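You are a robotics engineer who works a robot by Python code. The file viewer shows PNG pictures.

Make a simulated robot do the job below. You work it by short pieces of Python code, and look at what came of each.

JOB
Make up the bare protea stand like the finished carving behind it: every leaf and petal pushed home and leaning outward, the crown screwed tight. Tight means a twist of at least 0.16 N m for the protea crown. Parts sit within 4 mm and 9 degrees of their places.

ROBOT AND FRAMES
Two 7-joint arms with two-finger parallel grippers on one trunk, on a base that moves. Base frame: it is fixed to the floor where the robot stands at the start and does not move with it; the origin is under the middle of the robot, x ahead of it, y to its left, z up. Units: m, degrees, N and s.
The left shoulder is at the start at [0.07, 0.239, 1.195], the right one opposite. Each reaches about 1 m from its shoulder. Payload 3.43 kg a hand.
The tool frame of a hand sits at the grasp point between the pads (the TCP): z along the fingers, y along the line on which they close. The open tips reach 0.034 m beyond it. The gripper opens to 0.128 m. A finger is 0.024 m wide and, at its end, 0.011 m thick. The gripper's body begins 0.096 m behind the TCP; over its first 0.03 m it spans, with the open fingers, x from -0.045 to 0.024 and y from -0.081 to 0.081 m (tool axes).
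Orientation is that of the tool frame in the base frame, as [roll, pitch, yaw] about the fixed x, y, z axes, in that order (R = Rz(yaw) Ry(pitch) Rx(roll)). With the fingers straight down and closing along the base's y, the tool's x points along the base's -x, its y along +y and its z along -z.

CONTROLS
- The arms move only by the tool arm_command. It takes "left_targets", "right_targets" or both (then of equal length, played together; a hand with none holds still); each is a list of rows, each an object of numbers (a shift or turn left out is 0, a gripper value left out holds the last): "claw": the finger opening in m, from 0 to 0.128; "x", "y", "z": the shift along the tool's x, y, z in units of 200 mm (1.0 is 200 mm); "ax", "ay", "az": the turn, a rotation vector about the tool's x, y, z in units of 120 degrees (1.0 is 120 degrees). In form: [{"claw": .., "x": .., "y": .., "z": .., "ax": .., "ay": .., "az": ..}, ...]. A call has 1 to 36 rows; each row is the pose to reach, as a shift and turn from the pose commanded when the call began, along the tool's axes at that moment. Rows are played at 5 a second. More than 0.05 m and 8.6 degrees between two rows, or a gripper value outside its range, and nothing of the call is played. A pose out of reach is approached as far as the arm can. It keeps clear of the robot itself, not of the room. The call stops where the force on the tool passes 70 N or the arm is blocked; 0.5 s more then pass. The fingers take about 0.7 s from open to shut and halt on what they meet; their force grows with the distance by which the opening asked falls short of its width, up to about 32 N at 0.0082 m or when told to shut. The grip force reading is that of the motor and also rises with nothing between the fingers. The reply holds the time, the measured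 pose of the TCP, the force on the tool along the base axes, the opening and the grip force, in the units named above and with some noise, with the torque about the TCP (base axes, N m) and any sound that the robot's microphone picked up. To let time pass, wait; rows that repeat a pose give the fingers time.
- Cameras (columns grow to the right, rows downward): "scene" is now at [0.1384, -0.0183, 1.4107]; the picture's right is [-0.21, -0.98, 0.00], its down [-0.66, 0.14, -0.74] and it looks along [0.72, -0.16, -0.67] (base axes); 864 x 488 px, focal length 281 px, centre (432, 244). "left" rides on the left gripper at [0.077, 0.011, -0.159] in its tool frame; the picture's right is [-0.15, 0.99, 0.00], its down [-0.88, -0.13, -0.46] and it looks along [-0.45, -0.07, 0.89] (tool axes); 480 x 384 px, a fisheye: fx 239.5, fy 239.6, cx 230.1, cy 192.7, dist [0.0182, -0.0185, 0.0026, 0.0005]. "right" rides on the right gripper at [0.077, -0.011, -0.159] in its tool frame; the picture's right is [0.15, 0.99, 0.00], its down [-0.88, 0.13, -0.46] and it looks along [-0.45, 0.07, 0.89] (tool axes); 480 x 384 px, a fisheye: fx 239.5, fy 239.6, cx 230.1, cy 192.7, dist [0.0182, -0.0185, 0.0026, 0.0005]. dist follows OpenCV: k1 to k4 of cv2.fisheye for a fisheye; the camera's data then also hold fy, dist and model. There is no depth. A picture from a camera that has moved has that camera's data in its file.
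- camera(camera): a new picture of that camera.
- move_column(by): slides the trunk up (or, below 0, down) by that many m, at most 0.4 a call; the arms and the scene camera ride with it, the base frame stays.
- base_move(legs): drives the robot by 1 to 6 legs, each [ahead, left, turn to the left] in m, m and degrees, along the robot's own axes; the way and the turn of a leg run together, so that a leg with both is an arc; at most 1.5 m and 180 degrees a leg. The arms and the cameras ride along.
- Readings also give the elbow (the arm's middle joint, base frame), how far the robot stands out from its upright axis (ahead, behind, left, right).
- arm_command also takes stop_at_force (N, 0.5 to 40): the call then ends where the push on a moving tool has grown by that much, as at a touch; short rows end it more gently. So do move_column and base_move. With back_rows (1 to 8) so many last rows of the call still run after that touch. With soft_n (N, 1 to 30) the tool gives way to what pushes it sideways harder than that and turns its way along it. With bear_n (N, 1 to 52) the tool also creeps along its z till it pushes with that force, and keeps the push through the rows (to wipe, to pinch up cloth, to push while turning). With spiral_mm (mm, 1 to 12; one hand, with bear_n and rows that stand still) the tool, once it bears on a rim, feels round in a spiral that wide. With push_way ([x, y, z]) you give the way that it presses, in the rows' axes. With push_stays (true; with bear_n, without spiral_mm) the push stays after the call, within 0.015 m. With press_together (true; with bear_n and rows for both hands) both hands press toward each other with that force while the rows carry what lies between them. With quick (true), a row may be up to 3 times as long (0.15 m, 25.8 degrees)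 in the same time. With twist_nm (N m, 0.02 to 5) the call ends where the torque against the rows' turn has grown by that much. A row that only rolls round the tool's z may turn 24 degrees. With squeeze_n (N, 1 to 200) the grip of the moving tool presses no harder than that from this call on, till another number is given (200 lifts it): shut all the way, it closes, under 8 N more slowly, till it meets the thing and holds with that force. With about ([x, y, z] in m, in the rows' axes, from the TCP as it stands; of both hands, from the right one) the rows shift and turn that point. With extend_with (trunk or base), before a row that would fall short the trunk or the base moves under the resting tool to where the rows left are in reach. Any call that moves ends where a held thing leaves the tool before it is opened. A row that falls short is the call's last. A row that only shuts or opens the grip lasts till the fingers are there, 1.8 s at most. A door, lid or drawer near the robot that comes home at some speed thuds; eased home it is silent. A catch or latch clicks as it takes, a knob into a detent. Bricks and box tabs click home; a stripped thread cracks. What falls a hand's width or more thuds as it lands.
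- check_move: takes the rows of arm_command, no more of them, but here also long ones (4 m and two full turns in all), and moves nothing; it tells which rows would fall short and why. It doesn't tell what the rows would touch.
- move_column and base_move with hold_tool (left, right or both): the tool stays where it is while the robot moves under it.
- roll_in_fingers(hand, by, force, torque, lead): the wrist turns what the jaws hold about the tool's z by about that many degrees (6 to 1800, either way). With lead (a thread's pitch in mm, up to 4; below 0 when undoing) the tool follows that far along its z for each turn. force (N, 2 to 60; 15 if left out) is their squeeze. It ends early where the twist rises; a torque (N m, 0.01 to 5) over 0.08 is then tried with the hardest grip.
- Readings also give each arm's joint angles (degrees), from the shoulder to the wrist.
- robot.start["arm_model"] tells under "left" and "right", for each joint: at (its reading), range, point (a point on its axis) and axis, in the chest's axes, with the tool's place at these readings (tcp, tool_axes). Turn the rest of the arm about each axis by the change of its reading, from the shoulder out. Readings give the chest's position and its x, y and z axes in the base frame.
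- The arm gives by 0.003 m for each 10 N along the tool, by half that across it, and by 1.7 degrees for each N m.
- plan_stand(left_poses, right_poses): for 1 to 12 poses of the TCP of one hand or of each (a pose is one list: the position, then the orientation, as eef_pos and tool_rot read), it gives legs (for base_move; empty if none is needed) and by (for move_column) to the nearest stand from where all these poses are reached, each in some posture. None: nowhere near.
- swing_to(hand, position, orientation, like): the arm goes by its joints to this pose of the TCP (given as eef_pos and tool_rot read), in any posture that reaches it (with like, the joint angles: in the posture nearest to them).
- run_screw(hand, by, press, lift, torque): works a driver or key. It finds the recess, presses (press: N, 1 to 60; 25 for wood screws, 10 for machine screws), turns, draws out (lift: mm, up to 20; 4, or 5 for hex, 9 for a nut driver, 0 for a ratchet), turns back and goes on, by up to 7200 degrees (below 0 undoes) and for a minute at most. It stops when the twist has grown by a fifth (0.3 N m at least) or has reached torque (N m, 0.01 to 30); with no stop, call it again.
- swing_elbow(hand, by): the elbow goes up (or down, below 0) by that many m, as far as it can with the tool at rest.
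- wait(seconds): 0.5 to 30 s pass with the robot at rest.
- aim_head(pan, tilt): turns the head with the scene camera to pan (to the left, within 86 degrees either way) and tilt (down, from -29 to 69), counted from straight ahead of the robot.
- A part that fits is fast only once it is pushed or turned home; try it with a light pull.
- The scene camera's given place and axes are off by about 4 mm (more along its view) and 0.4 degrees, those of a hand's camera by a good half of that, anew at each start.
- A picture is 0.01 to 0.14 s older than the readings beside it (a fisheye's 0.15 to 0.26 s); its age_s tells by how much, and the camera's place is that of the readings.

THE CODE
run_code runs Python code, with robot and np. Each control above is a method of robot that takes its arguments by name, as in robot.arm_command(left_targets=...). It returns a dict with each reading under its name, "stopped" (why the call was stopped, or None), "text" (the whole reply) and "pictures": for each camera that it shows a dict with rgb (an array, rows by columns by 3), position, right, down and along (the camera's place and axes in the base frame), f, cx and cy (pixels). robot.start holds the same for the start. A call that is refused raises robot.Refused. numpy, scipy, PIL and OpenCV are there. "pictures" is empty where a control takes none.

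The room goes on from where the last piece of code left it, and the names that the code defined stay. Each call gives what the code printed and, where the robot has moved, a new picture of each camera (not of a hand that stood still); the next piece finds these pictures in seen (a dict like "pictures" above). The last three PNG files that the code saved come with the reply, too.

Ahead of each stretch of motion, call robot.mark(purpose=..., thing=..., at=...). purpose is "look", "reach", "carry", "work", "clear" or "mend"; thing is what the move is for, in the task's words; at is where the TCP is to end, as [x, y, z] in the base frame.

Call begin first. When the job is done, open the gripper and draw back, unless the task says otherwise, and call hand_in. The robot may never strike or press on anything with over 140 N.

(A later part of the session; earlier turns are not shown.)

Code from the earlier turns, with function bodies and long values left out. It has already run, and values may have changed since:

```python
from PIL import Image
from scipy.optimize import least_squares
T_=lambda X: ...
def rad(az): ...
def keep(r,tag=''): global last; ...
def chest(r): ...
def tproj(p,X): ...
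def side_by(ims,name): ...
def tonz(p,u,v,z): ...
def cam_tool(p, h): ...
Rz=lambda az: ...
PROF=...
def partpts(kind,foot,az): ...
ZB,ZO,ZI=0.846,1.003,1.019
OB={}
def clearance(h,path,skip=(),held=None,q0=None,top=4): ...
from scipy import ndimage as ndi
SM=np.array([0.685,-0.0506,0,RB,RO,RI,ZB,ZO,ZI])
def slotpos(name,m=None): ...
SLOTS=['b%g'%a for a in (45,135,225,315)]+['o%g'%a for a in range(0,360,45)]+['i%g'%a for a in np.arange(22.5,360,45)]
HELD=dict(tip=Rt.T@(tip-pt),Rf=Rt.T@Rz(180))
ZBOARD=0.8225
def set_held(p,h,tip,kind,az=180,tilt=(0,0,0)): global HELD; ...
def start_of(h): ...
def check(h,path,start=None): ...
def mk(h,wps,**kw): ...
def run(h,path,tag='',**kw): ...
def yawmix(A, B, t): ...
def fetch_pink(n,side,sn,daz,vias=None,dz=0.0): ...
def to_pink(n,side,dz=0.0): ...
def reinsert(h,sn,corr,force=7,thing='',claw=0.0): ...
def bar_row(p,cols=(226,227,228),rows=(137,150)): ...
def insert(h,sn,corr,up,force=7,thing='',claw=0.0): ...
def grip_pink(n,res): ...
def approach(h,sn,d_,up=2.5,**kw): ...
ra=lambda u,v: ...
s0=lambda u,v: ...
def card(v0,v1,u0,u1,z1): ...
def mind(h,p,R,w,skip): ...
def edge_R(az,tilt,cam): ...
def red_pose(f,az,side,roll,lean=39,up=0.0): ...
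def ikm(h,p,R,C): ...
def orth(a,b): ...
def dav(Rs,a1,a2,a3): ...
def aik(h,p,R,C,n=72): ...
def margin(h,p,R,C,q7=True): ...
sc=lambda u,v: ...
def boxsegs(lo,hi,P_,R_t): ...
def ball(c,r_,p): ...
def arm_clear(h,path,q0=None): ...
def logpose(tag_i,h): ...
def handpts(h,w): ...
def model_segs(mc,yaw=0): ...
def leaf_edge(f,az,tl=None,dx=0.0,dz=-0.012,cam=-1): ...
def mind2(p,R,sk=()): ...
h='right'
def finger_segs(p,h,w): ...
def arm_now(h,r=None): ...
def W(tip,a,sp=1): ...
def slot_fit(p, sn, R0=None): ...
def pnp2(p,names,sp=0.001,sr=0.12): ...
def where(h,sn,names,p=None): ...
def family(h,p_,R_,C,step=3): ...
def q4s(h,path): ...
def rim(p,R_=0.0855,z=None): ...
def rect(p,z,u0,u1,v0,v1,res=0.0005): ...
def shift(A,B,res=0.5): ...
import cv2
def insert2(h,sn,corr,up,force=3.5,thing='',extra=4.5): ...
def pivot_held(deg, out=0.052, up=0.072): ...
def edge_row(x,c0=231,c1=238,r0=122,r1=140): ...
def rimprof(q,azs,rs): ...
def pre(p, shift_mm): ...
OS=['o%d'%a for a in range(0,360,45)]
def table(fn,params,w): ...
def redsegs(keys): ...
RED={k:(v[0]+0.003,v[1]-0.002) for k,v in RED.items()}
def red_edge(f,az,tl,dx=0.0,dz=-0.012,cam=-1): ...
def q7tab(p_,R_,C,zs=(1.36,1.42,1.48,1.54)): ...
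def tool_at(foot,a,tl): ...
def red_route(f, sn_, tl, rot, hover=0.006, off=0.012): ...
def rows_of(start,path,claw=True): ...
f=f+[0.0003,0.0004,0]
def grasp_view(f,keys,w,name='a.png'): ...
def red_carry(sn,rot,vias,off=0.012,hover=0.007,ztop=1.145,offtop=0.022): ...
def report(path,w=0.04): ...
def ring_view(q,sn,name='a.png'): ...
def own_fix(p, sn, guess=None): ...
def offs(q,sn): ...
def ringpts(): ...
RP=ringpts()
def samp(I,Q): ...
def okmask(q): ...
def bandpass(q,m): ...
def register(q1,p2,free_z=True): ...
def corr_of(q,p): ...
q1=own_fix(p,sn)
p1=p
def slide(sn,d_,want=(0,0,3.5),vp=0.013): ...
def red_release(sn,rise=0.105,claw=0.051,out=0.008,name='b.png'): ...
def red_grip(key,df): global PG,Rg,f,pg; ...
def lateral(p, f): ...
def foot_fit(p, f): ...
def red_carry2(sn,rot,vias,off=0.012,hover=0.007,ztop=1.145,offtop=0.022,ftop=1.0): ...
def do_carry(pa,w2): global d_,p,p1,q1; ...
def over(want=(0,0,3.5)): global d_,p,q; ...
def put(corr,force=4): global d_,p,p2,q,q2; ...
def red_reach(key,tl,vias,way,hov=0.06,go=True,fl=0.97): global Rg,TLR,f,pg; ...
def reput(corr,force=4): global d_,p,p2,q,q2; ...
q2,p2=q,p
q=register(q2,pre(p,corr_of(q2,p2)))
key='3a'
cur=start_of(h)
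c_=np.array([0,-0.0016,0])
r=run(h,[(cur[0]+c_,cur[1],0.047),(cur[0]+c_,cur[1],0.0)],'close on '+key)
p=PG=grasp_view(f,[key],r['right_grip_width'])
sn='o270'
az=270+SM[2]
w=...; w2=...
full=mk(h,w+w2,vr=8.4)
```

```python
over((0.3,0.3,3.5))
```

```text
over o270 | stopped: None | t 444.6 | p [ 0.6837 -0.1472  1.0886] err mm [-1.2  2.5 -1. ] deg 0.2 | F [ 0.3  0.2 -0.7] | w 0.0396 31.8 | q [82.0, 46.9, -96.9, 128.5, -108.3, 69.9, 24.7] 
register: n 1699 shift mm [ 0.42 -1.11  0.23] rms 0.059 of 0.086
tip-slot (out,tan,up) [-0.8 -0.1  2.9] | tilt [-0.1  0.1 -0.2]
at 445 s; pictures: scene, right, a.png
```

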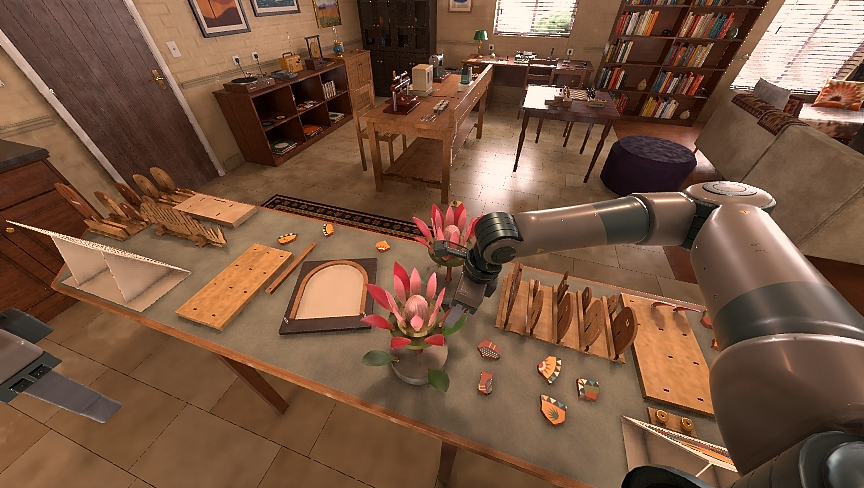

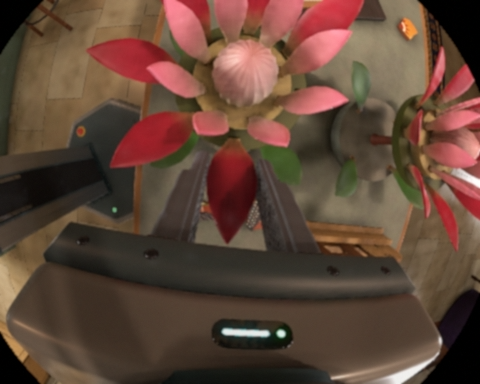

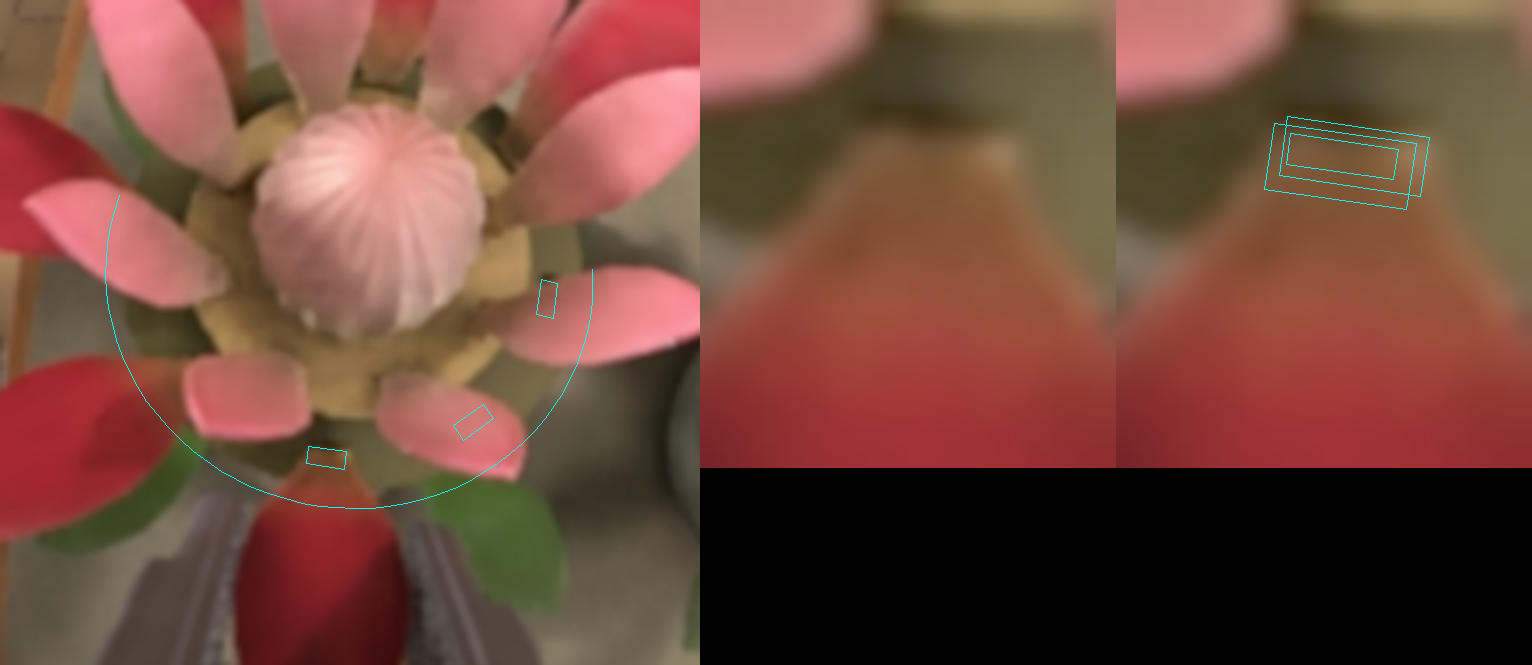

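```python
def radial_profile(q,sn,rs=np.arange(-0.010,0.0061,0.0005)):
    a=float(sn[1:])+SM[2]; g=q['rgb'].astype(float)
    return rs,np.array([np.mean([samp(g[...,c],tproj(q,slotpos(sn)+rs[:,None]*rad(a)+t*rad(a+90))) for t in (-0.003,-0.001,0.001,0.003)],0) for c in range(3)])
rs,A1=radial_profile(q1,sn); rs,A2=radial_profile(q,sn)
np.set_printoptions(linewidth=220)
print(np.round(rs*1000,1)); print(np.round(A1).astype(int)); print(np.round(A2).astype(int))
ims=[]
for z in (ZO,ZI):
    for x in (q1,q):
        uu,vv=np.meshgrid(np.arange(-0.085,0.085,0.0004),np.arange(-0.085,0.085,0.0004),indexing='ij'); X=np.r_[SM[:2],z]+uu.reshape(-1,1)*rad(az)+vv.reshape(-1,1)*rad(az+90)
        Q=tproj(x,X).reshape(uu.shape+(2,)).astype(np.float32); ims.append(cv2.remap(x['rgb'],Q[...,0],Q[...,1],cv2.INTER_CUBIC))
def ana(a,b): return Image.fromarray(np.stack([a[...,1],b[...,1],b[...,1]],-1)).resize((850,850),Image.BICUBIC)
side_by([ana(ims[0],ims[1]),ana(ims[2],ims[3])],'a.png')
```

```text
[-10.   -9.5  -9.   -8.5  -8.   -7.5  -7.   -6.5  -6.   -5.5  -5.   -4.5  -4.   -3.5  -3.   -2.5  -2.   -1.5  -1.   -0.5   0.    0.5   1.    1.5   2.    2.5   3.    3.5   4.    4.5   5.    5.5   6. ]
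[[67 67 67 68 70 71 71 71 72 71 69 66 61 54 45 37 30 23 19 16 15 15 16 21 29 40 52 65 76 85 92 96 98]
 [59 59 59 61 62 63 64 64 64 64 63 60 56 49 42 35 28 22 17 14 13 12 13 18 25 35 47 59 69 78 84 87 89]
 [33 33 34 35 36 37 37 38 38 38 38 36 32 28 23 17 12  9  6  4  3  3  2  4  9 16 24 33 40 46 50 53 54]]
[[ 57  57  58  58  58  58  57  56  54  51  49  48  51  57  67  77  86  93  97 100 101 102 102 103 103 104 105 105 106 107 108 109 110]
 [ 49  50  51  52  52  52  51  49  47  44  40  38  38  41  47  53  59  63  65  66  65  64  64  63  62  62  61  61  60  59  59  58  58]
 [ 28  29  30  31  31  31  30  29  27  24  20  17  16  19  23  29  33  36  37  37  36  36  35  35  35  35  35  34  34  34  34  34  34]]
at 445 s; pictures: a.png
```

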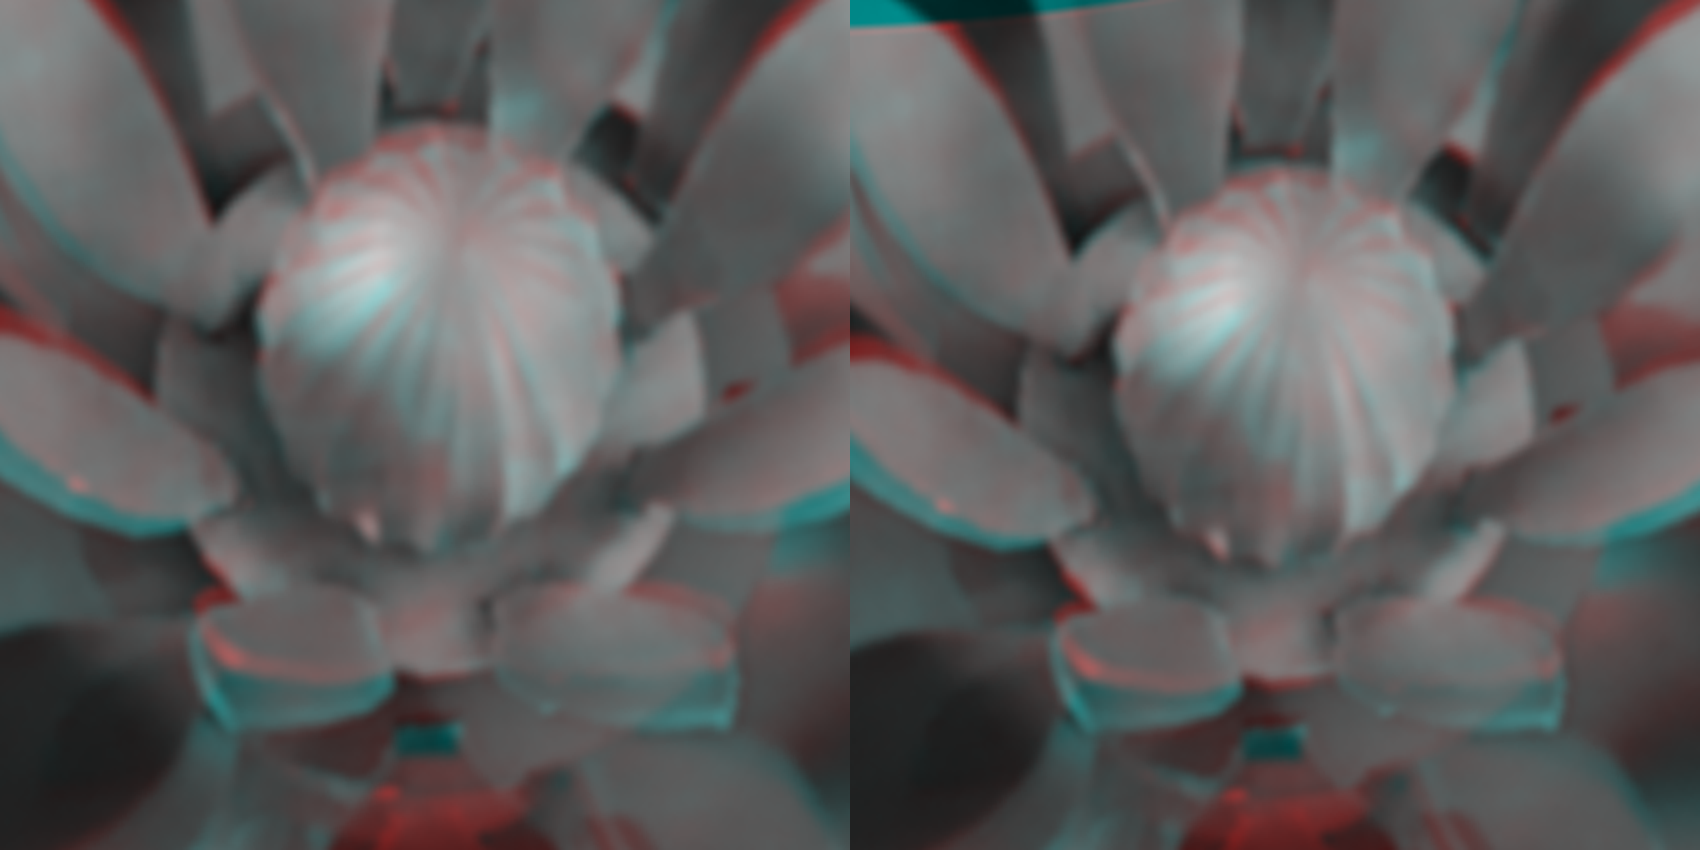

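```python
q=pre(q,rad(az)*1.3); d_=offs(q,sn)
print(put((-0.4,0.0)))
```

```text
tip-slot (out,tan,up) [ 0.5 -0.1  2.9] | tilt [-0.1  0.1 -0.2]
insert o270 stopped in row 12 (right hand) of 12 | t 447.5 | tip-slot (out,tan,up) [ -1.    0.8 -18.8] | went down 21.1 of 19.9 | F [-0.3  0.3  0.4] | w 0.0396
register: n 1947 shift mm [-0.03  1.82 -0.18] rms 0.049 of 0.087
tip-slot (out,tan,up) [ -0.7   0.3 -18.5] | tilt [-0.2  0.  -0.2]
True
at 448 s; pictures: scene, right, a.png
```

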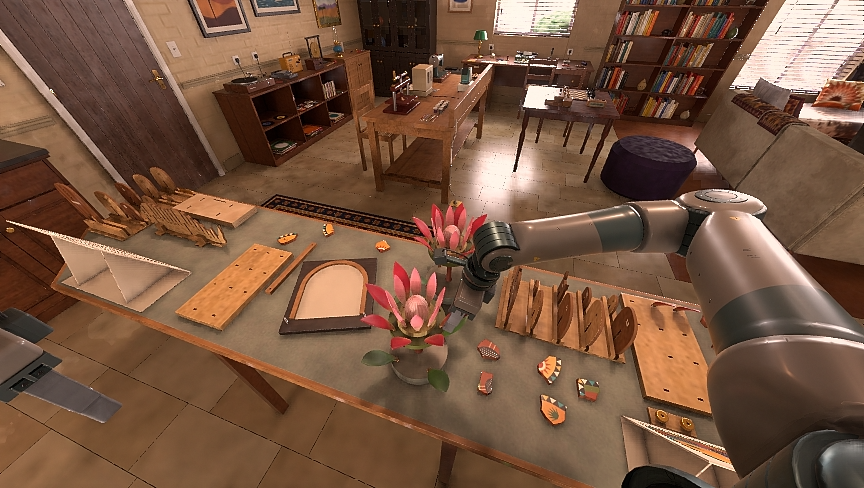

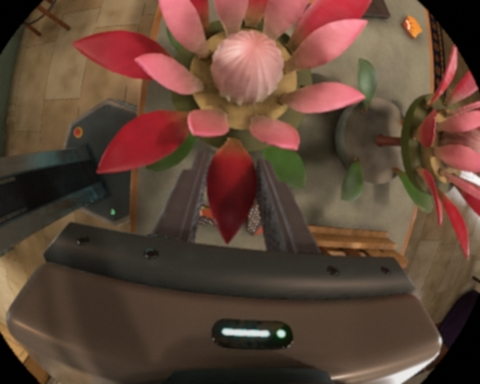

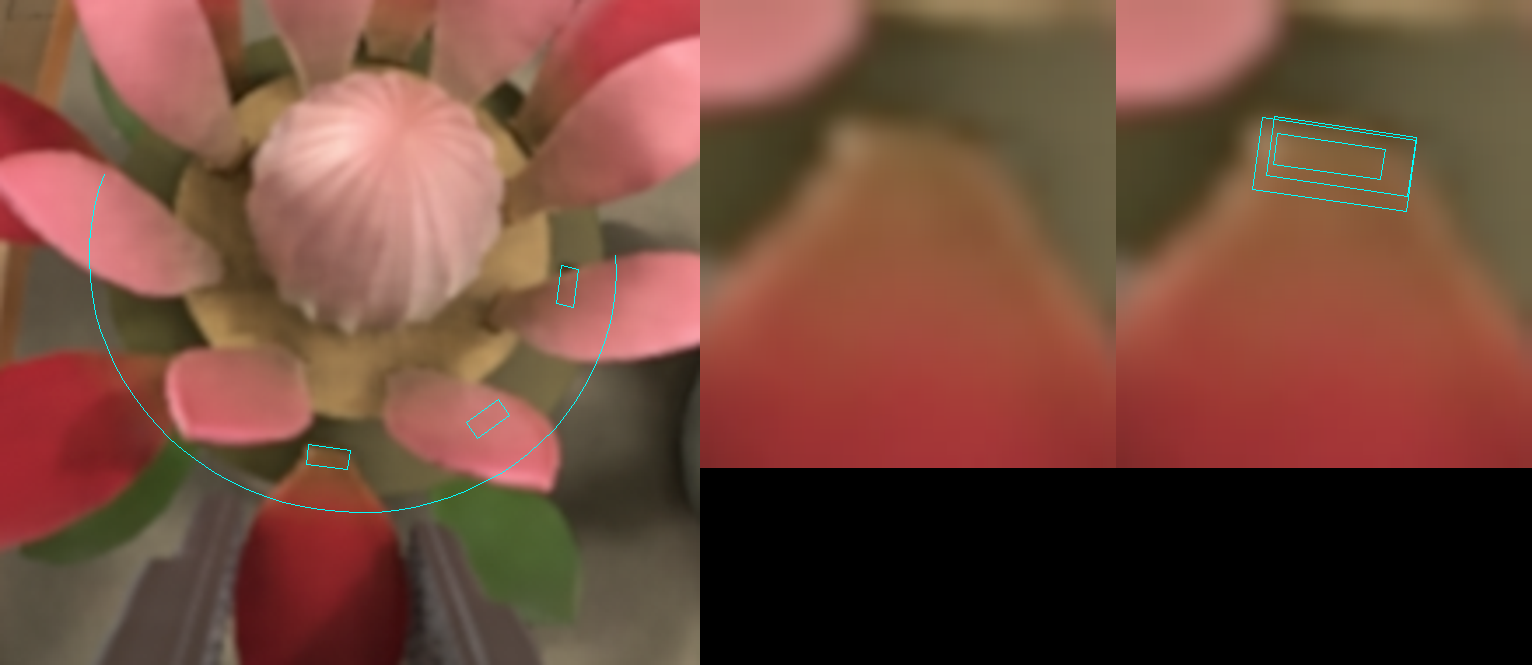

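```python
PAIR270=(q1,p1,p2,dict(HELD),sn)
red_release(sn,rise=0.09,out=0.005)
key='3b'; C=chest(last); print(C[0])
RED['3b']=(RED['3b'][0]-0.0025,RED['3b'][1]+0.001); RED['3c']=(RED['3c'][0]-0.0025,RED['3c'][1]+0.001)
for k in ('3b','3c'): OB['r'+k]=partpts('red',np.r_[RED[k],ZBOARD+0.002],180)
for tl in (19,21,23,25):
    pg_,Rg_=red_edge(np.r_[RED[key],ZBOARD],180,tl); print(tl,margin(h,pg_,Rg_,C)[0],clearance(h,[(pg_,Rg_,0.049)],skip=('r3b',),top=2),'|',check(h,[(pg_+[0,0,0.2],Rg_,0.049),(pg_,Rg_,0.049)])[:60])
for tl in (28,30,32,34):
    pg_,Rg_=red_edge(np.r_[RED['3c'],ZBOARD],180,tl); print(tl,margin(h,pg_,Rg_,C)[0],check(h,[(pg_+[0,0,0.2],Rg_,0.049),(pg_,Rg_,0.049)])[:60])
```

```text
every row is in reach | o270-finger 5@3 | o225-finger 10@3 | i247.5-finger 18@6
release o270 | stopped: None | t 449.7 | p [ 0.6823 -0.1518  1.1573] err mm [-1.9  1.1 -0.2] deg 0.2 | F [ 0.6 -0.3 -0.3] | w 0.0505 0.1 | q [87.9, 48.1, -92.3, 131.0, -99.7, 74.4, 24.5] 
register: n 1138 shift mm [-0.12 -0.96  0.  ] rms 0.081 of 0.077
[ 0.1863 -0.2604  1.4144]
19 21 r3c-finger 5@1 | boardR-finger 33@1 | every row is in reach
21 27 r3c-finger 5@1 | boardR-finger 33@1 | every row is in reach
23 31 r3c-finger 5@1 | boardR-finger 33@1 | every row is in reach
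25 34 r3c-finger 5@1 | boardR-finger 33@1 | every row is in reach
28 -4 every row is in reach
30 0 every row is in reach
32 19 every row is in reach
34 23 every row is in reach
at 450 s; pictures: scene, right, b.png
```

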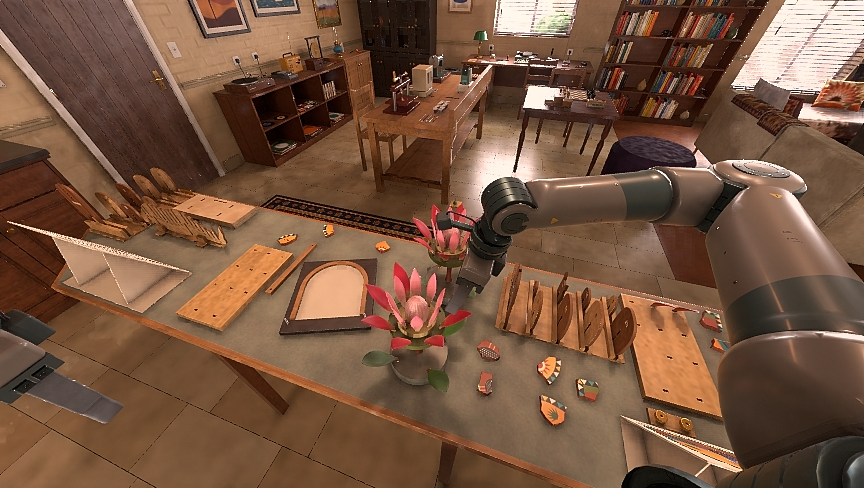

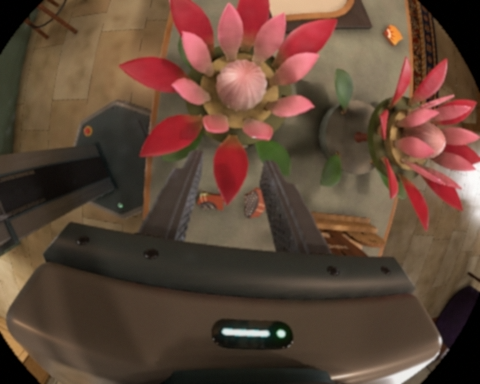

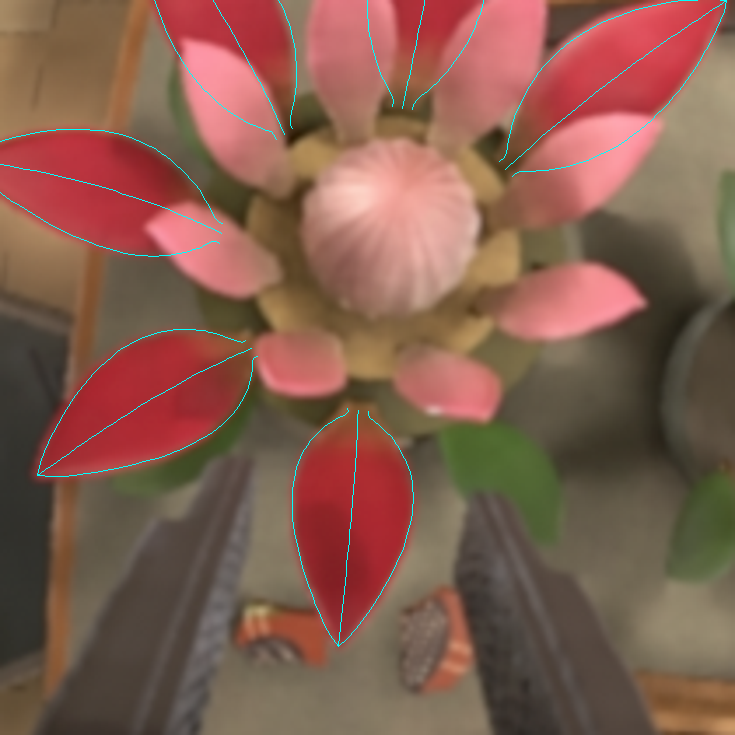

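```python
p=red_reach(key,21,[([0.77,-0.27,1.18],0.2),([0.87,-0.45,1.165],0.48),([0.98,-0.65,1.11],0.78)],-1)
```

```text
21 every row is in reach
r3b-finger 24@19 | r3c-finger 27@19 | o270-finger 57@1 | table-finger 105@19 | table-body 214@19 | table-wrist 273@19 | table-cam 304@19
('forearm - 9000@9 ikerr 0.000 elbow [ 0.67 -0.72  1.32]', array([ 51.6051,  72.7329, -82.0924,  43.8597, -73.9839,  41.4075,  -4.2892]))
[130, 130, 129, 128, 127, 125, 123, 120, 116, 112, 107, 102, 97, 90, 83, 76, 67, 58, 51, 46, 43]
to 3b | stopped: None | t 455.0 | p [ 1.0576 -0.7686  0.9533] err mm [ 1.4 -2.6  1.6] deg 0.2 | F [-0.4 -0.6 -0.7] | w 0.0494 0.2 | q [66.3, 74.2, -105.8, 46.4, -63.5, 37.3, -5.3] 
([(195, 'rack'), (214, 'r3b')], array([ 0.68, -0.72,  1.34]))
R142 [227.2389 151.6534] (211, 135, 243, 167)
foot [1.8 2.1]
at 455 s; pictures: scene, right, a.png
```

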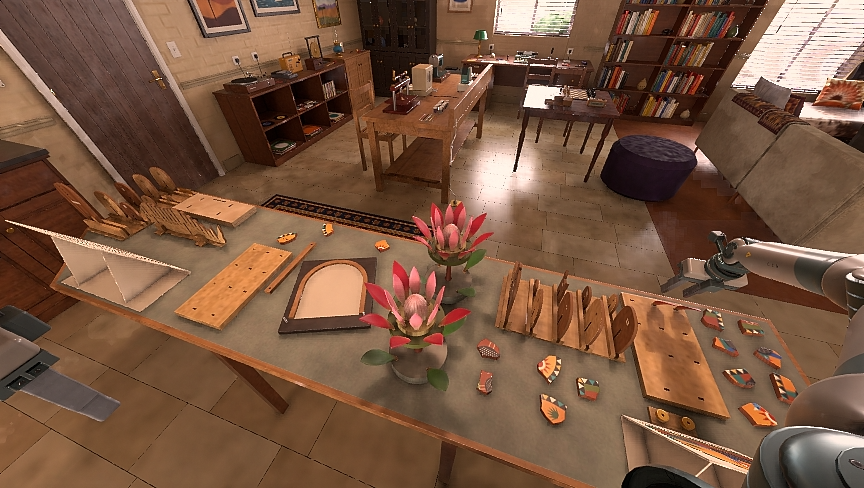

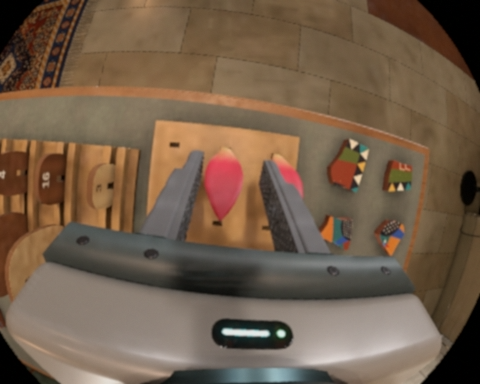

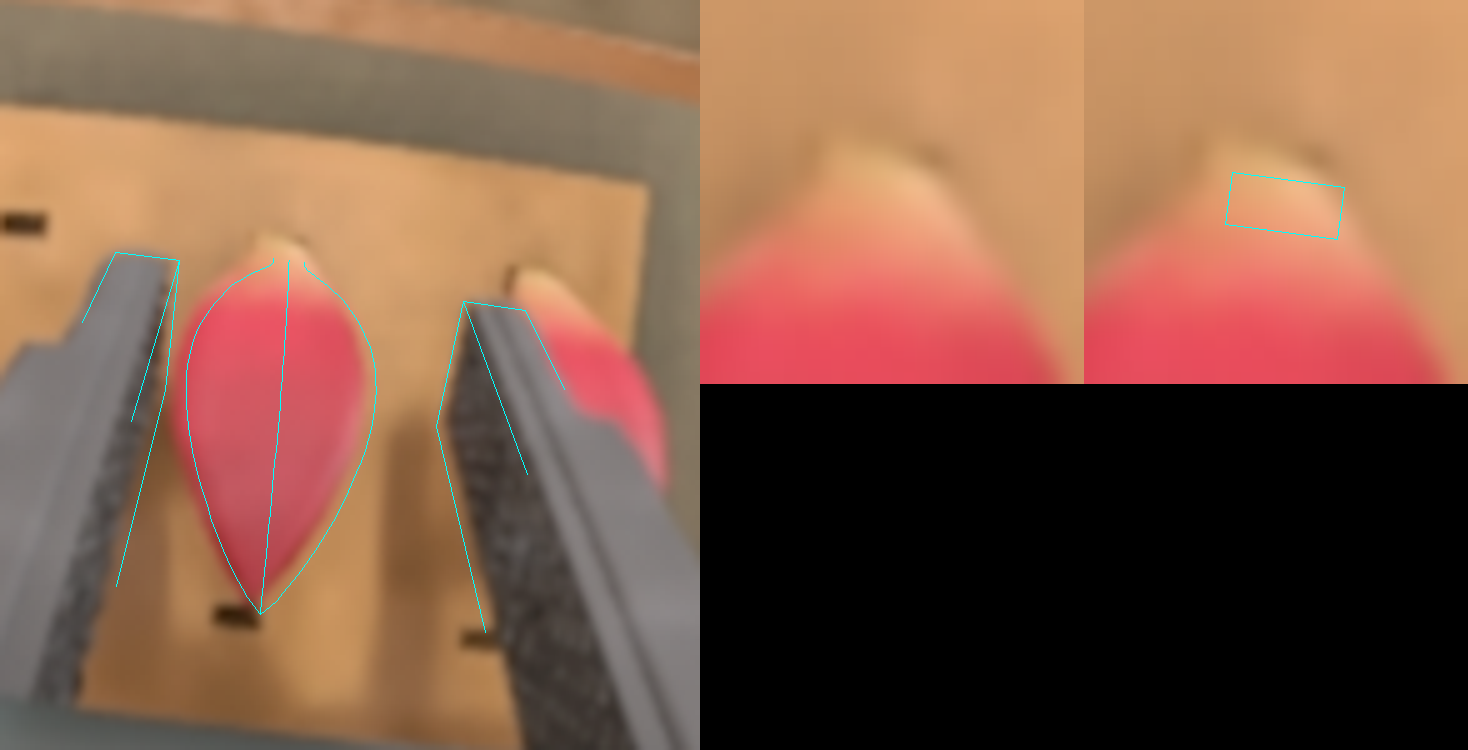

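```python
p=red_grip(key,(2.5,0.0))
```

```text
down on 3b | stopped: None | t 456.5 | p [ 1.0576 -0.7656  0.8918] err mm [-1.1  0.4  0.1] deg 0.2 | F [-0.3  0.5 -0.4] | w 0.0494 0.1 | q [55.1, 66.6, -100.3, 34.1, -52.7, 35.4, -15.4] 
lateral offset mm 0.7
close on 3b | stopped: None | t 457.5 | p [ 1.0579 -0.7653  0.8918] err mm [0.3 0.3 0. ] deg 0.3 | F [ 0.5  0.8 -0.1] | w 0.0394 31.9 | q [55.3, 66.5, -100.5, 34.0, -52.9, 35.6, -15.2] 
R144 [233.3882 146.5785] (217, 130, 249, 162)
foot [-0.8  1.3]
at 458 s; pictures: scene, right, a.png
```

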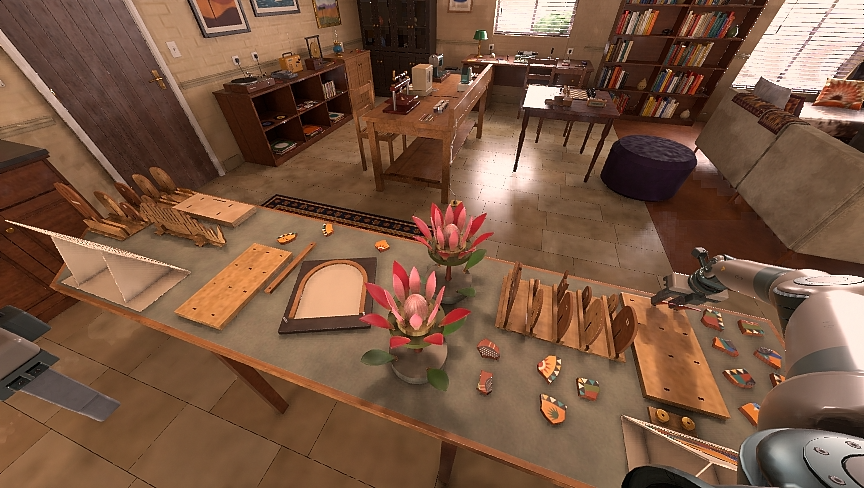

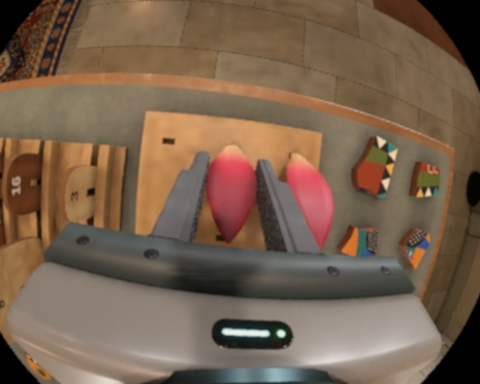

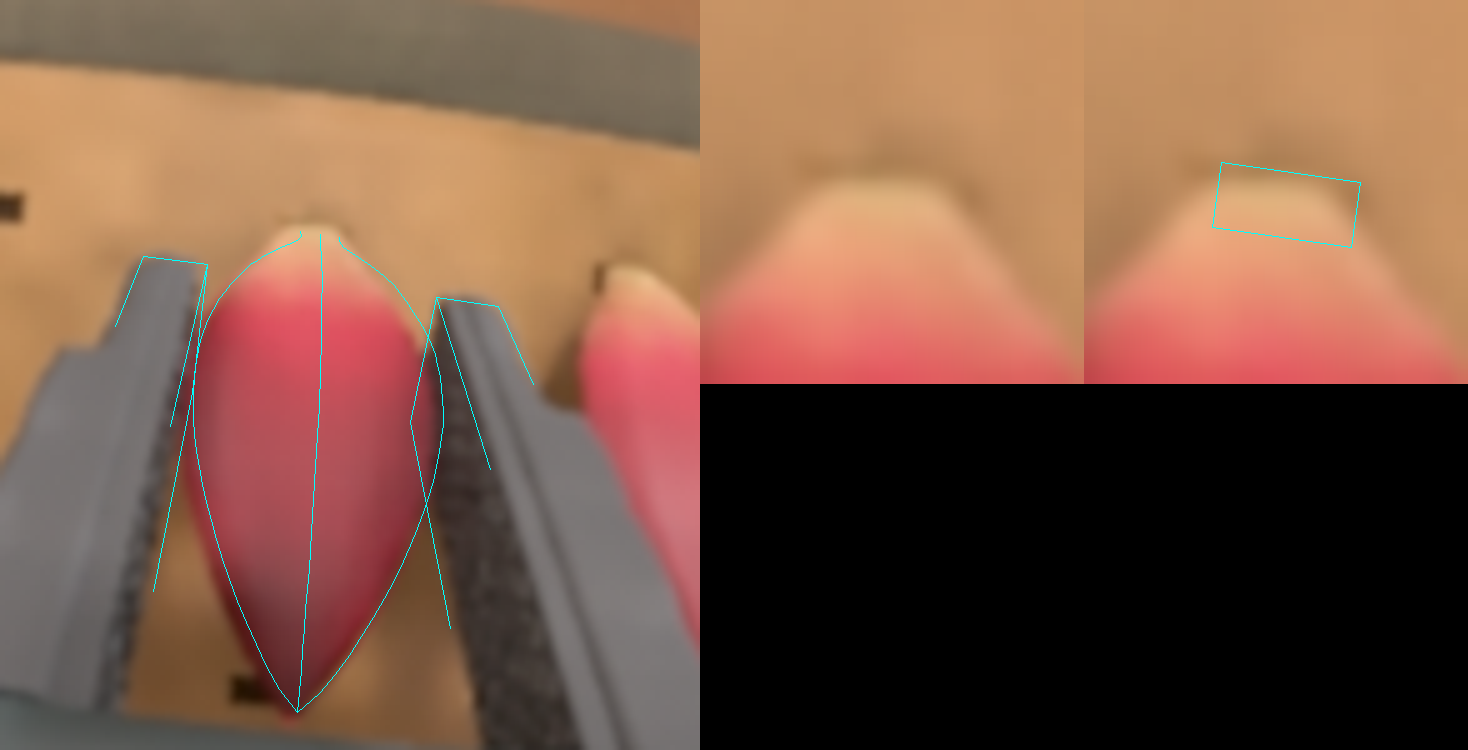

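```python
set_held(p,h,f+[-0.0005,0.0014,-0.017],'red'); OB.pop('r'+key,None)
sn='o0'; az=0+SM[2]; slot=slotpos(sn)
w,w2=red_carry2(sn,180,[([-0.01,0.015,0.15],0.03),([0.97,-0.62,1.075],0.28),([0.85,-0.42,1.135],0.56),([0.785,-0.22,1.15],0.83)],ztop=1.14,off=0.015,offtop=0.02)
full=mk(h,w+w2,vr=8.4); print(len(full)); ok=report(full)
def dense(kind,foot,az,grow=0.0015,zmax=9):
    pr,w=PROF[kind]; s_=np.r_[0,np.cumsum(np.linalg.norm(np.diff(pr,axis=0),axis=1))]; o=[]
    for t in np.linspace(0,1,130):
        r_,z=np.interp(t*s_[-1],s_,pr[:,0]),np.interp(t*s_[-1],s_,pr[:,1]); hw=max(0.0055*(1-t),w/2*np.sin(np.pi*t)**0.8)+grow
        if z<zmax: o.append(np.array(foot)+rad(az)*r_+rad(az+90)*np.arange(-hw,hw+1e-9,0.0009)[:,None]+[0,0,z])
    return np.vstack(o)
PK=[x for x in SLOTS if x[0]=='i']
def zbuf(q,H):
    pt,Rt=cam_tool(q,h); c=T_(q['position']); X=[dense('pink',slotpos(x)+[0,0,0.002],float(x[1:])+SM[2]) for x in PK]+[dense('red',slotpos(x)+[0,0,0.002],float(x[1:])+SM[2]) for x in OS if x in OB and x!=H['sn']]
    X=np.vstack(X); Q=np.round(tproj(q,X)).astype(int); D=np.linalg.norm(X-c,axis=1); Zb=np.full((384,480),9.); ok=(Q[:,0]>=0)&(Q[:,0]<480)&(Q[:,1]>=0)&(Q[:,1]<384)
    np.minimum.at(Zb,(Q[ok,1],Q[ok,0]),D[ok]); Zb=ndi.minimum_filter(Zb,3); M=np.zeros((384,480),np.uint8)
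    Hp=np.vstack([H['pts']]+[H['tip']+H['Rf']@np.array([a_,b_,z_]) for a_ in (-.003,.003) for b_ in (-.007,.007) for z_ in (0,.019)])
    for X in (OB['crown'],Hp@Rt.T+pt): cv2.fillConvexPoly(M,cv2.convexHull(np.round(tproj(q,X)).astype(np.int32)),1)
    Zb[ndi.binary_dilation(M>0,iterations=2)]=0; return Zb
def feats(q):
    g=cv2.GaussianBlur(q['rgb'].astype(np.float32),(0,0),0.6)+10; L=np.log(g@np.float32([0.4,0.45,0.15])); c=np.log(g[...,0]/g[...,1])*2
    return [x-cv2.GaussianBlur(x,(0,0),2.5) for x in (L,c)]
def register2(q1,p2,H=None,sn_=None):
    H=dict(H or HELD,sn=sn_ or sn)
    X=np.vstack([RP]+[dense('pink',slotpos(x)+[0,0,0.002],float(x[1:])+SM[2],zmax=0.035) for x in PK]); ok=np.ones(len(X),bool)
    for x in (q1,p2):
        Q=tproj(x,X); Qi=np.clip(np.round(Q).astype(int),0,[479,383]); ok&=(np.linalg.norm(X-T_(x['position']),axis=1)<zbuf(x,H)[Qi[:,1],Qi[:,0]]+0.022)&(Q[:,1]>3)
    X=X[ok]; F1,F2=feats(q1),feats(p2); a=np.concatenate([samp(I,tproj(q1,X)) for I in F1])
    def f(x): Q=tproj(p2,X-x*1e-3); return np.concatenate([samp(I,Q) for I in F2])-a
    best=min(((np.sum(np.log1p((f(np.array([i,j,0.]))/0.04)**2)),i,j) for i in np.arange(-3,3.1,1) for j in np.arange(-3,3.1,1)))
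    s_=least_squares(lambda x:np.r_[f(x),x[2]*0.1],np.array([best[1],best[2],0.]),loss='cauchy',f_scale=0.04)
    print('register2: n',ok.sum(),'shift mm',np.round(s_.x,2),'rms %.3f of %.3f'%(f(s_.x).std(),a.std())); return pre(p2,s_.x)
a_,b_,c_,H_,s_=PAIR270; qq=register2(a_,pre(c_,corr_of(a_,b_)),H_,s_); pt,Rt=cam_tool(qq,h); print(Rz(270+SM[2]).T@(pt+Rt@H_['tip']-slotpos('o270'))*1000)
```

```text
in hand [ 0.001  -0.0007  0.0927]
33
33 every row is in reach
stand-held 10@31 | i337.5-held 22@27 | i22.5-held 22@27 | model-held 23@31 | o45-finger 23@31 | i337.5-finger 28@28 | i22.5-finger 29@28
('forearm model 148@31 ikerr 0.000 elbow [ 0.79 -0.37  1.37]', array([  85.1469,   25.8058,  -96.626 ,   74.753 ,  -71.283 ,   84.5209, -102.6047]))
[30, 36, 43, 50, 57, 64, 70, 76, 80, 85, 88, 92, 95, 98, 101, 103, 105, 105, 105, 104, 103, 101, 98, 94, 89, 83, 78, 76, 75, 75, 75, 74, 74]
register2: n 12101 shift mm [ 0.45 -1.92  0.06] rms 0.031 of 0.056
[-0.0024 -0.0894  2.7508]
at 458 s; pictures: scene
```

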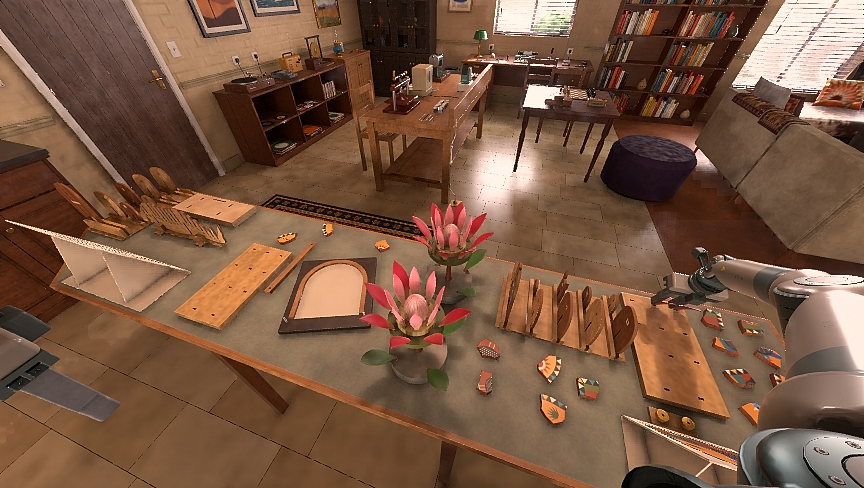

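```python
register_old=register
def register(q1,p2,free_z=True): return register2(q1,p2) if free_z else register_old(q1,p2,False)
if ok: do_carry(full,None)
```

```text
carry 3b | stopped: None | t 465.4 | p [ 0.7968 -0.0499  1.0952] err mm [1.3 2.8 1.5] deg 0.5 | F [-0.6  0.5 -0.1] | w 0.0394 31.8 | q [81.8, 26.7, -91.0, 76.2, -75.7, 86.9, -100.8] 
([(152, 'model'), (182, 'i337.5')], array([ 0.79, -0.38,  1.36]))
R145 reading off by [-0.1  1.4  0. ]
tip-slot (out,tan,up) [16.2  4.2  8. ] | tilt [ 0.2 -0.2 -0.3]
at 465 s; pictures: scene, right, a.png
```

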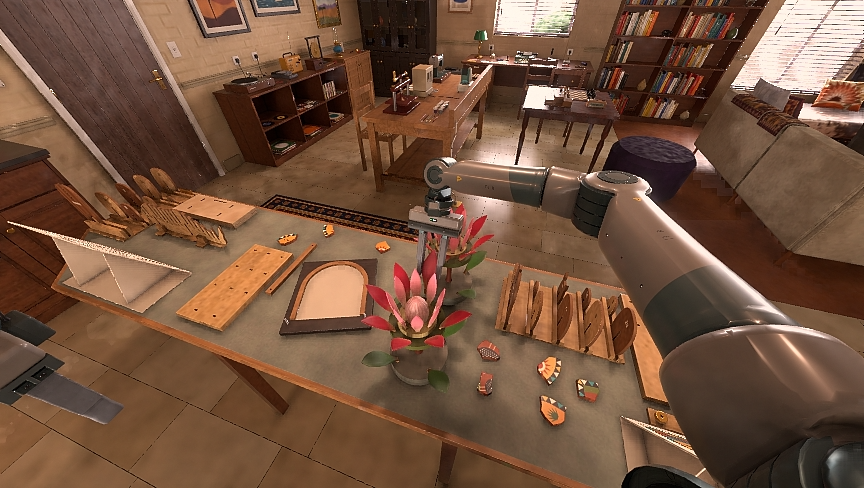

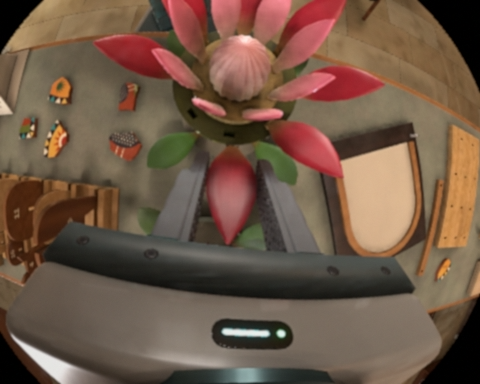

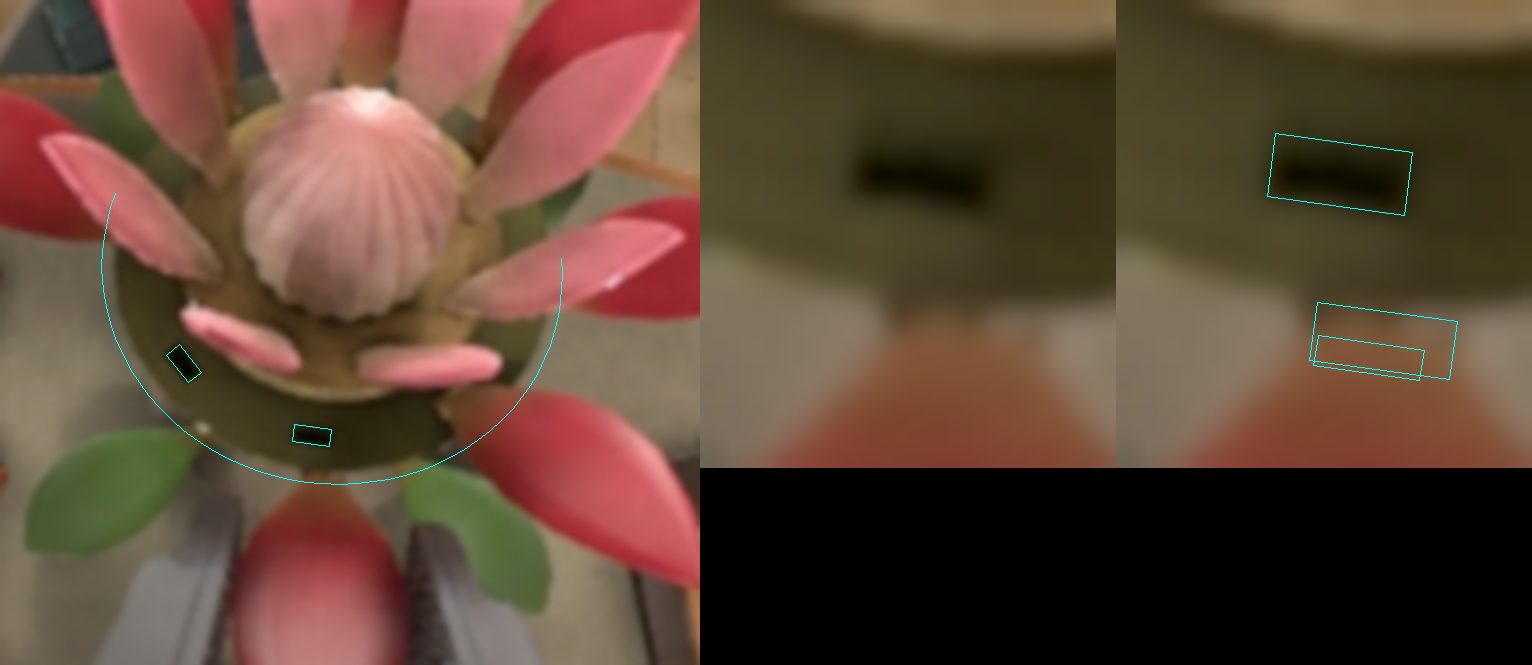

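```python
over((0.0,0.3,3.5))
def edge_cmp(qa,qb,sn):
    a=float(sn[1:])+SM[2]; rs=np.arange(0.047,0.0601,0.0005); o=[]
    for x in (qa,qb):
        g=x['rgb'].astype(float)[...,0]; pr=np.mean([samp(g,tproj(x,np.r_[SM[:2],ZI]+rs[:,None]*rad(a+t))) for t in (-5,-2.5,0,2.5,5)],0); d=np.diff(pr); i=np.argmin(d); w_=np.clip(-d[max(0,i-4):i+5],0,None)
        o.append((w_*(rs[:-1]+0.00025)[max(0,i-4):i+5]).sum()/w_.sum()*1000)
    print('inner ring edge mm',np.round(o,2),'-> add to out: %.2f'%(o[0]-o[1]))
edge_cmp(q1,q,sn)
b_=slot_fit(q,'o315'); a_=slot_fit(q1,'o315')
if b_ is not None: print('o315 says add',np.round(Rz(az).T@(tonz(q1,*a_,ZO)-tonz(q,*b_,ZO))*1000,2))
```

```text
over o0 | stopped: None | t 466.7 | p [ 0.7801 -0.0543  1.0893] err mm [-0.4 -0.7 -1.4] deg 0.2 | F [ 0.5 -0.3 -0.6] | w 0.0394 32.7 | q [81.2, 27.4, -91.1, 79.5, -76.0, 86.2, -98.7] 
register2: n 12008 shift mm [-0.5  -0.82  0.31] rms 0.050 of 0.065
tip-slot (out,tan,up) [-1.1 -1.1  3.1] | tilt [-0.1  0.2  0. ]
inner ring edge mm [53.51 52.14] -> add to out: 1.37
o315 says add [-0.38  0.39  0.  ]
at 467 s; pictures: scene, right, a.png
```

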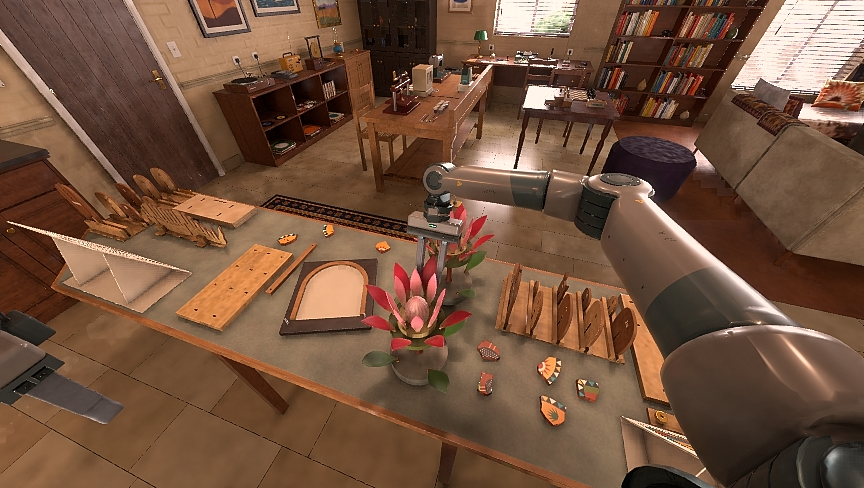

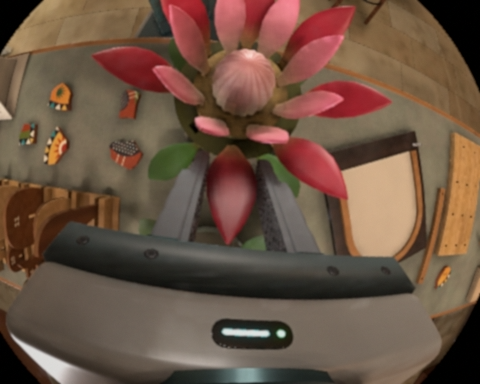

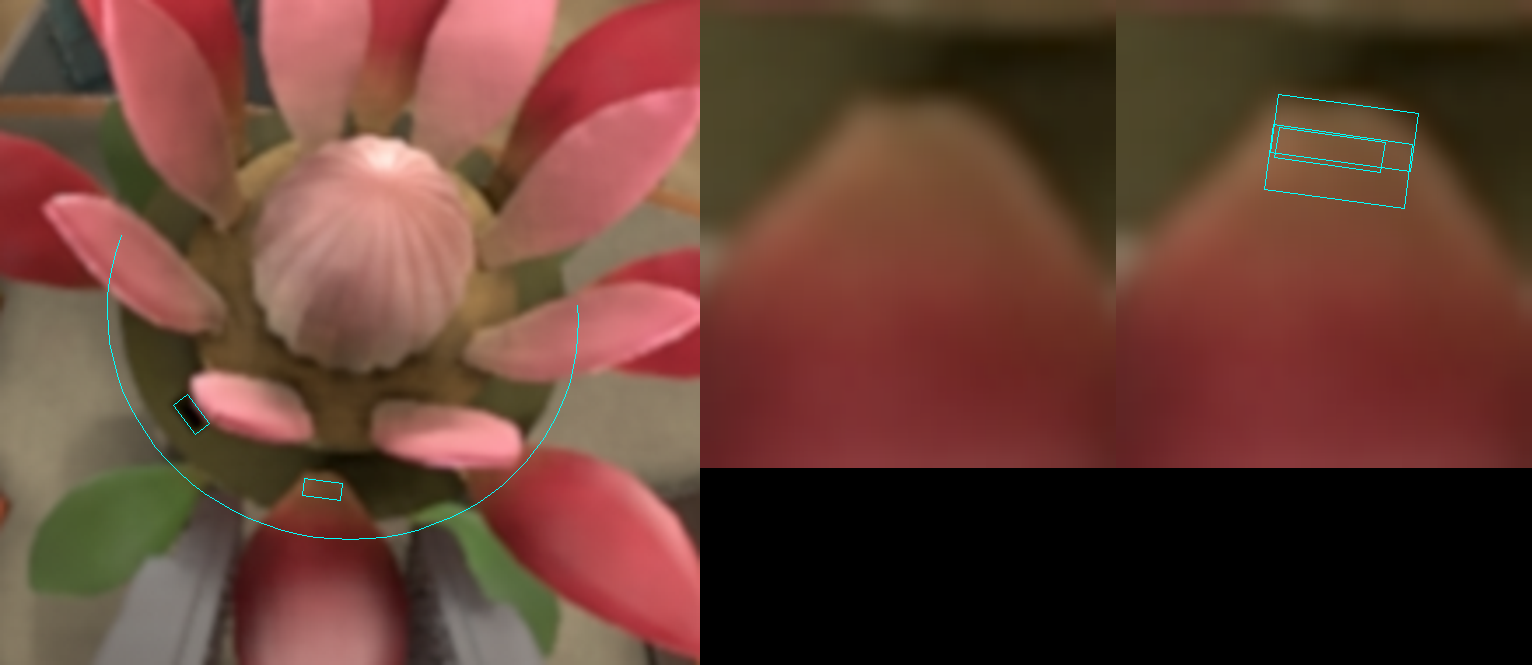

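```python
print(put((1.1,1.0)))
```

```text
insert o0 stopped in row 12 (right hand) of 12 | t 469.5 | tip-slot (out,tan,up) [  0.3  -0.5 -17.3] | went down 19.9 of 20.1 | F [-0.5 -0.2 -0.9] | w 0.0394
register2: n 13052 shift mm [ 0.46  0.22 -0.06] rms 0.035 of 0.067
tip-slot (out,tan,up) [  0.    0.1 -17.4] | tilt [ 0.1  0.1 -0.3]
True
at 470 s; pictures: scene, right, a.png
```

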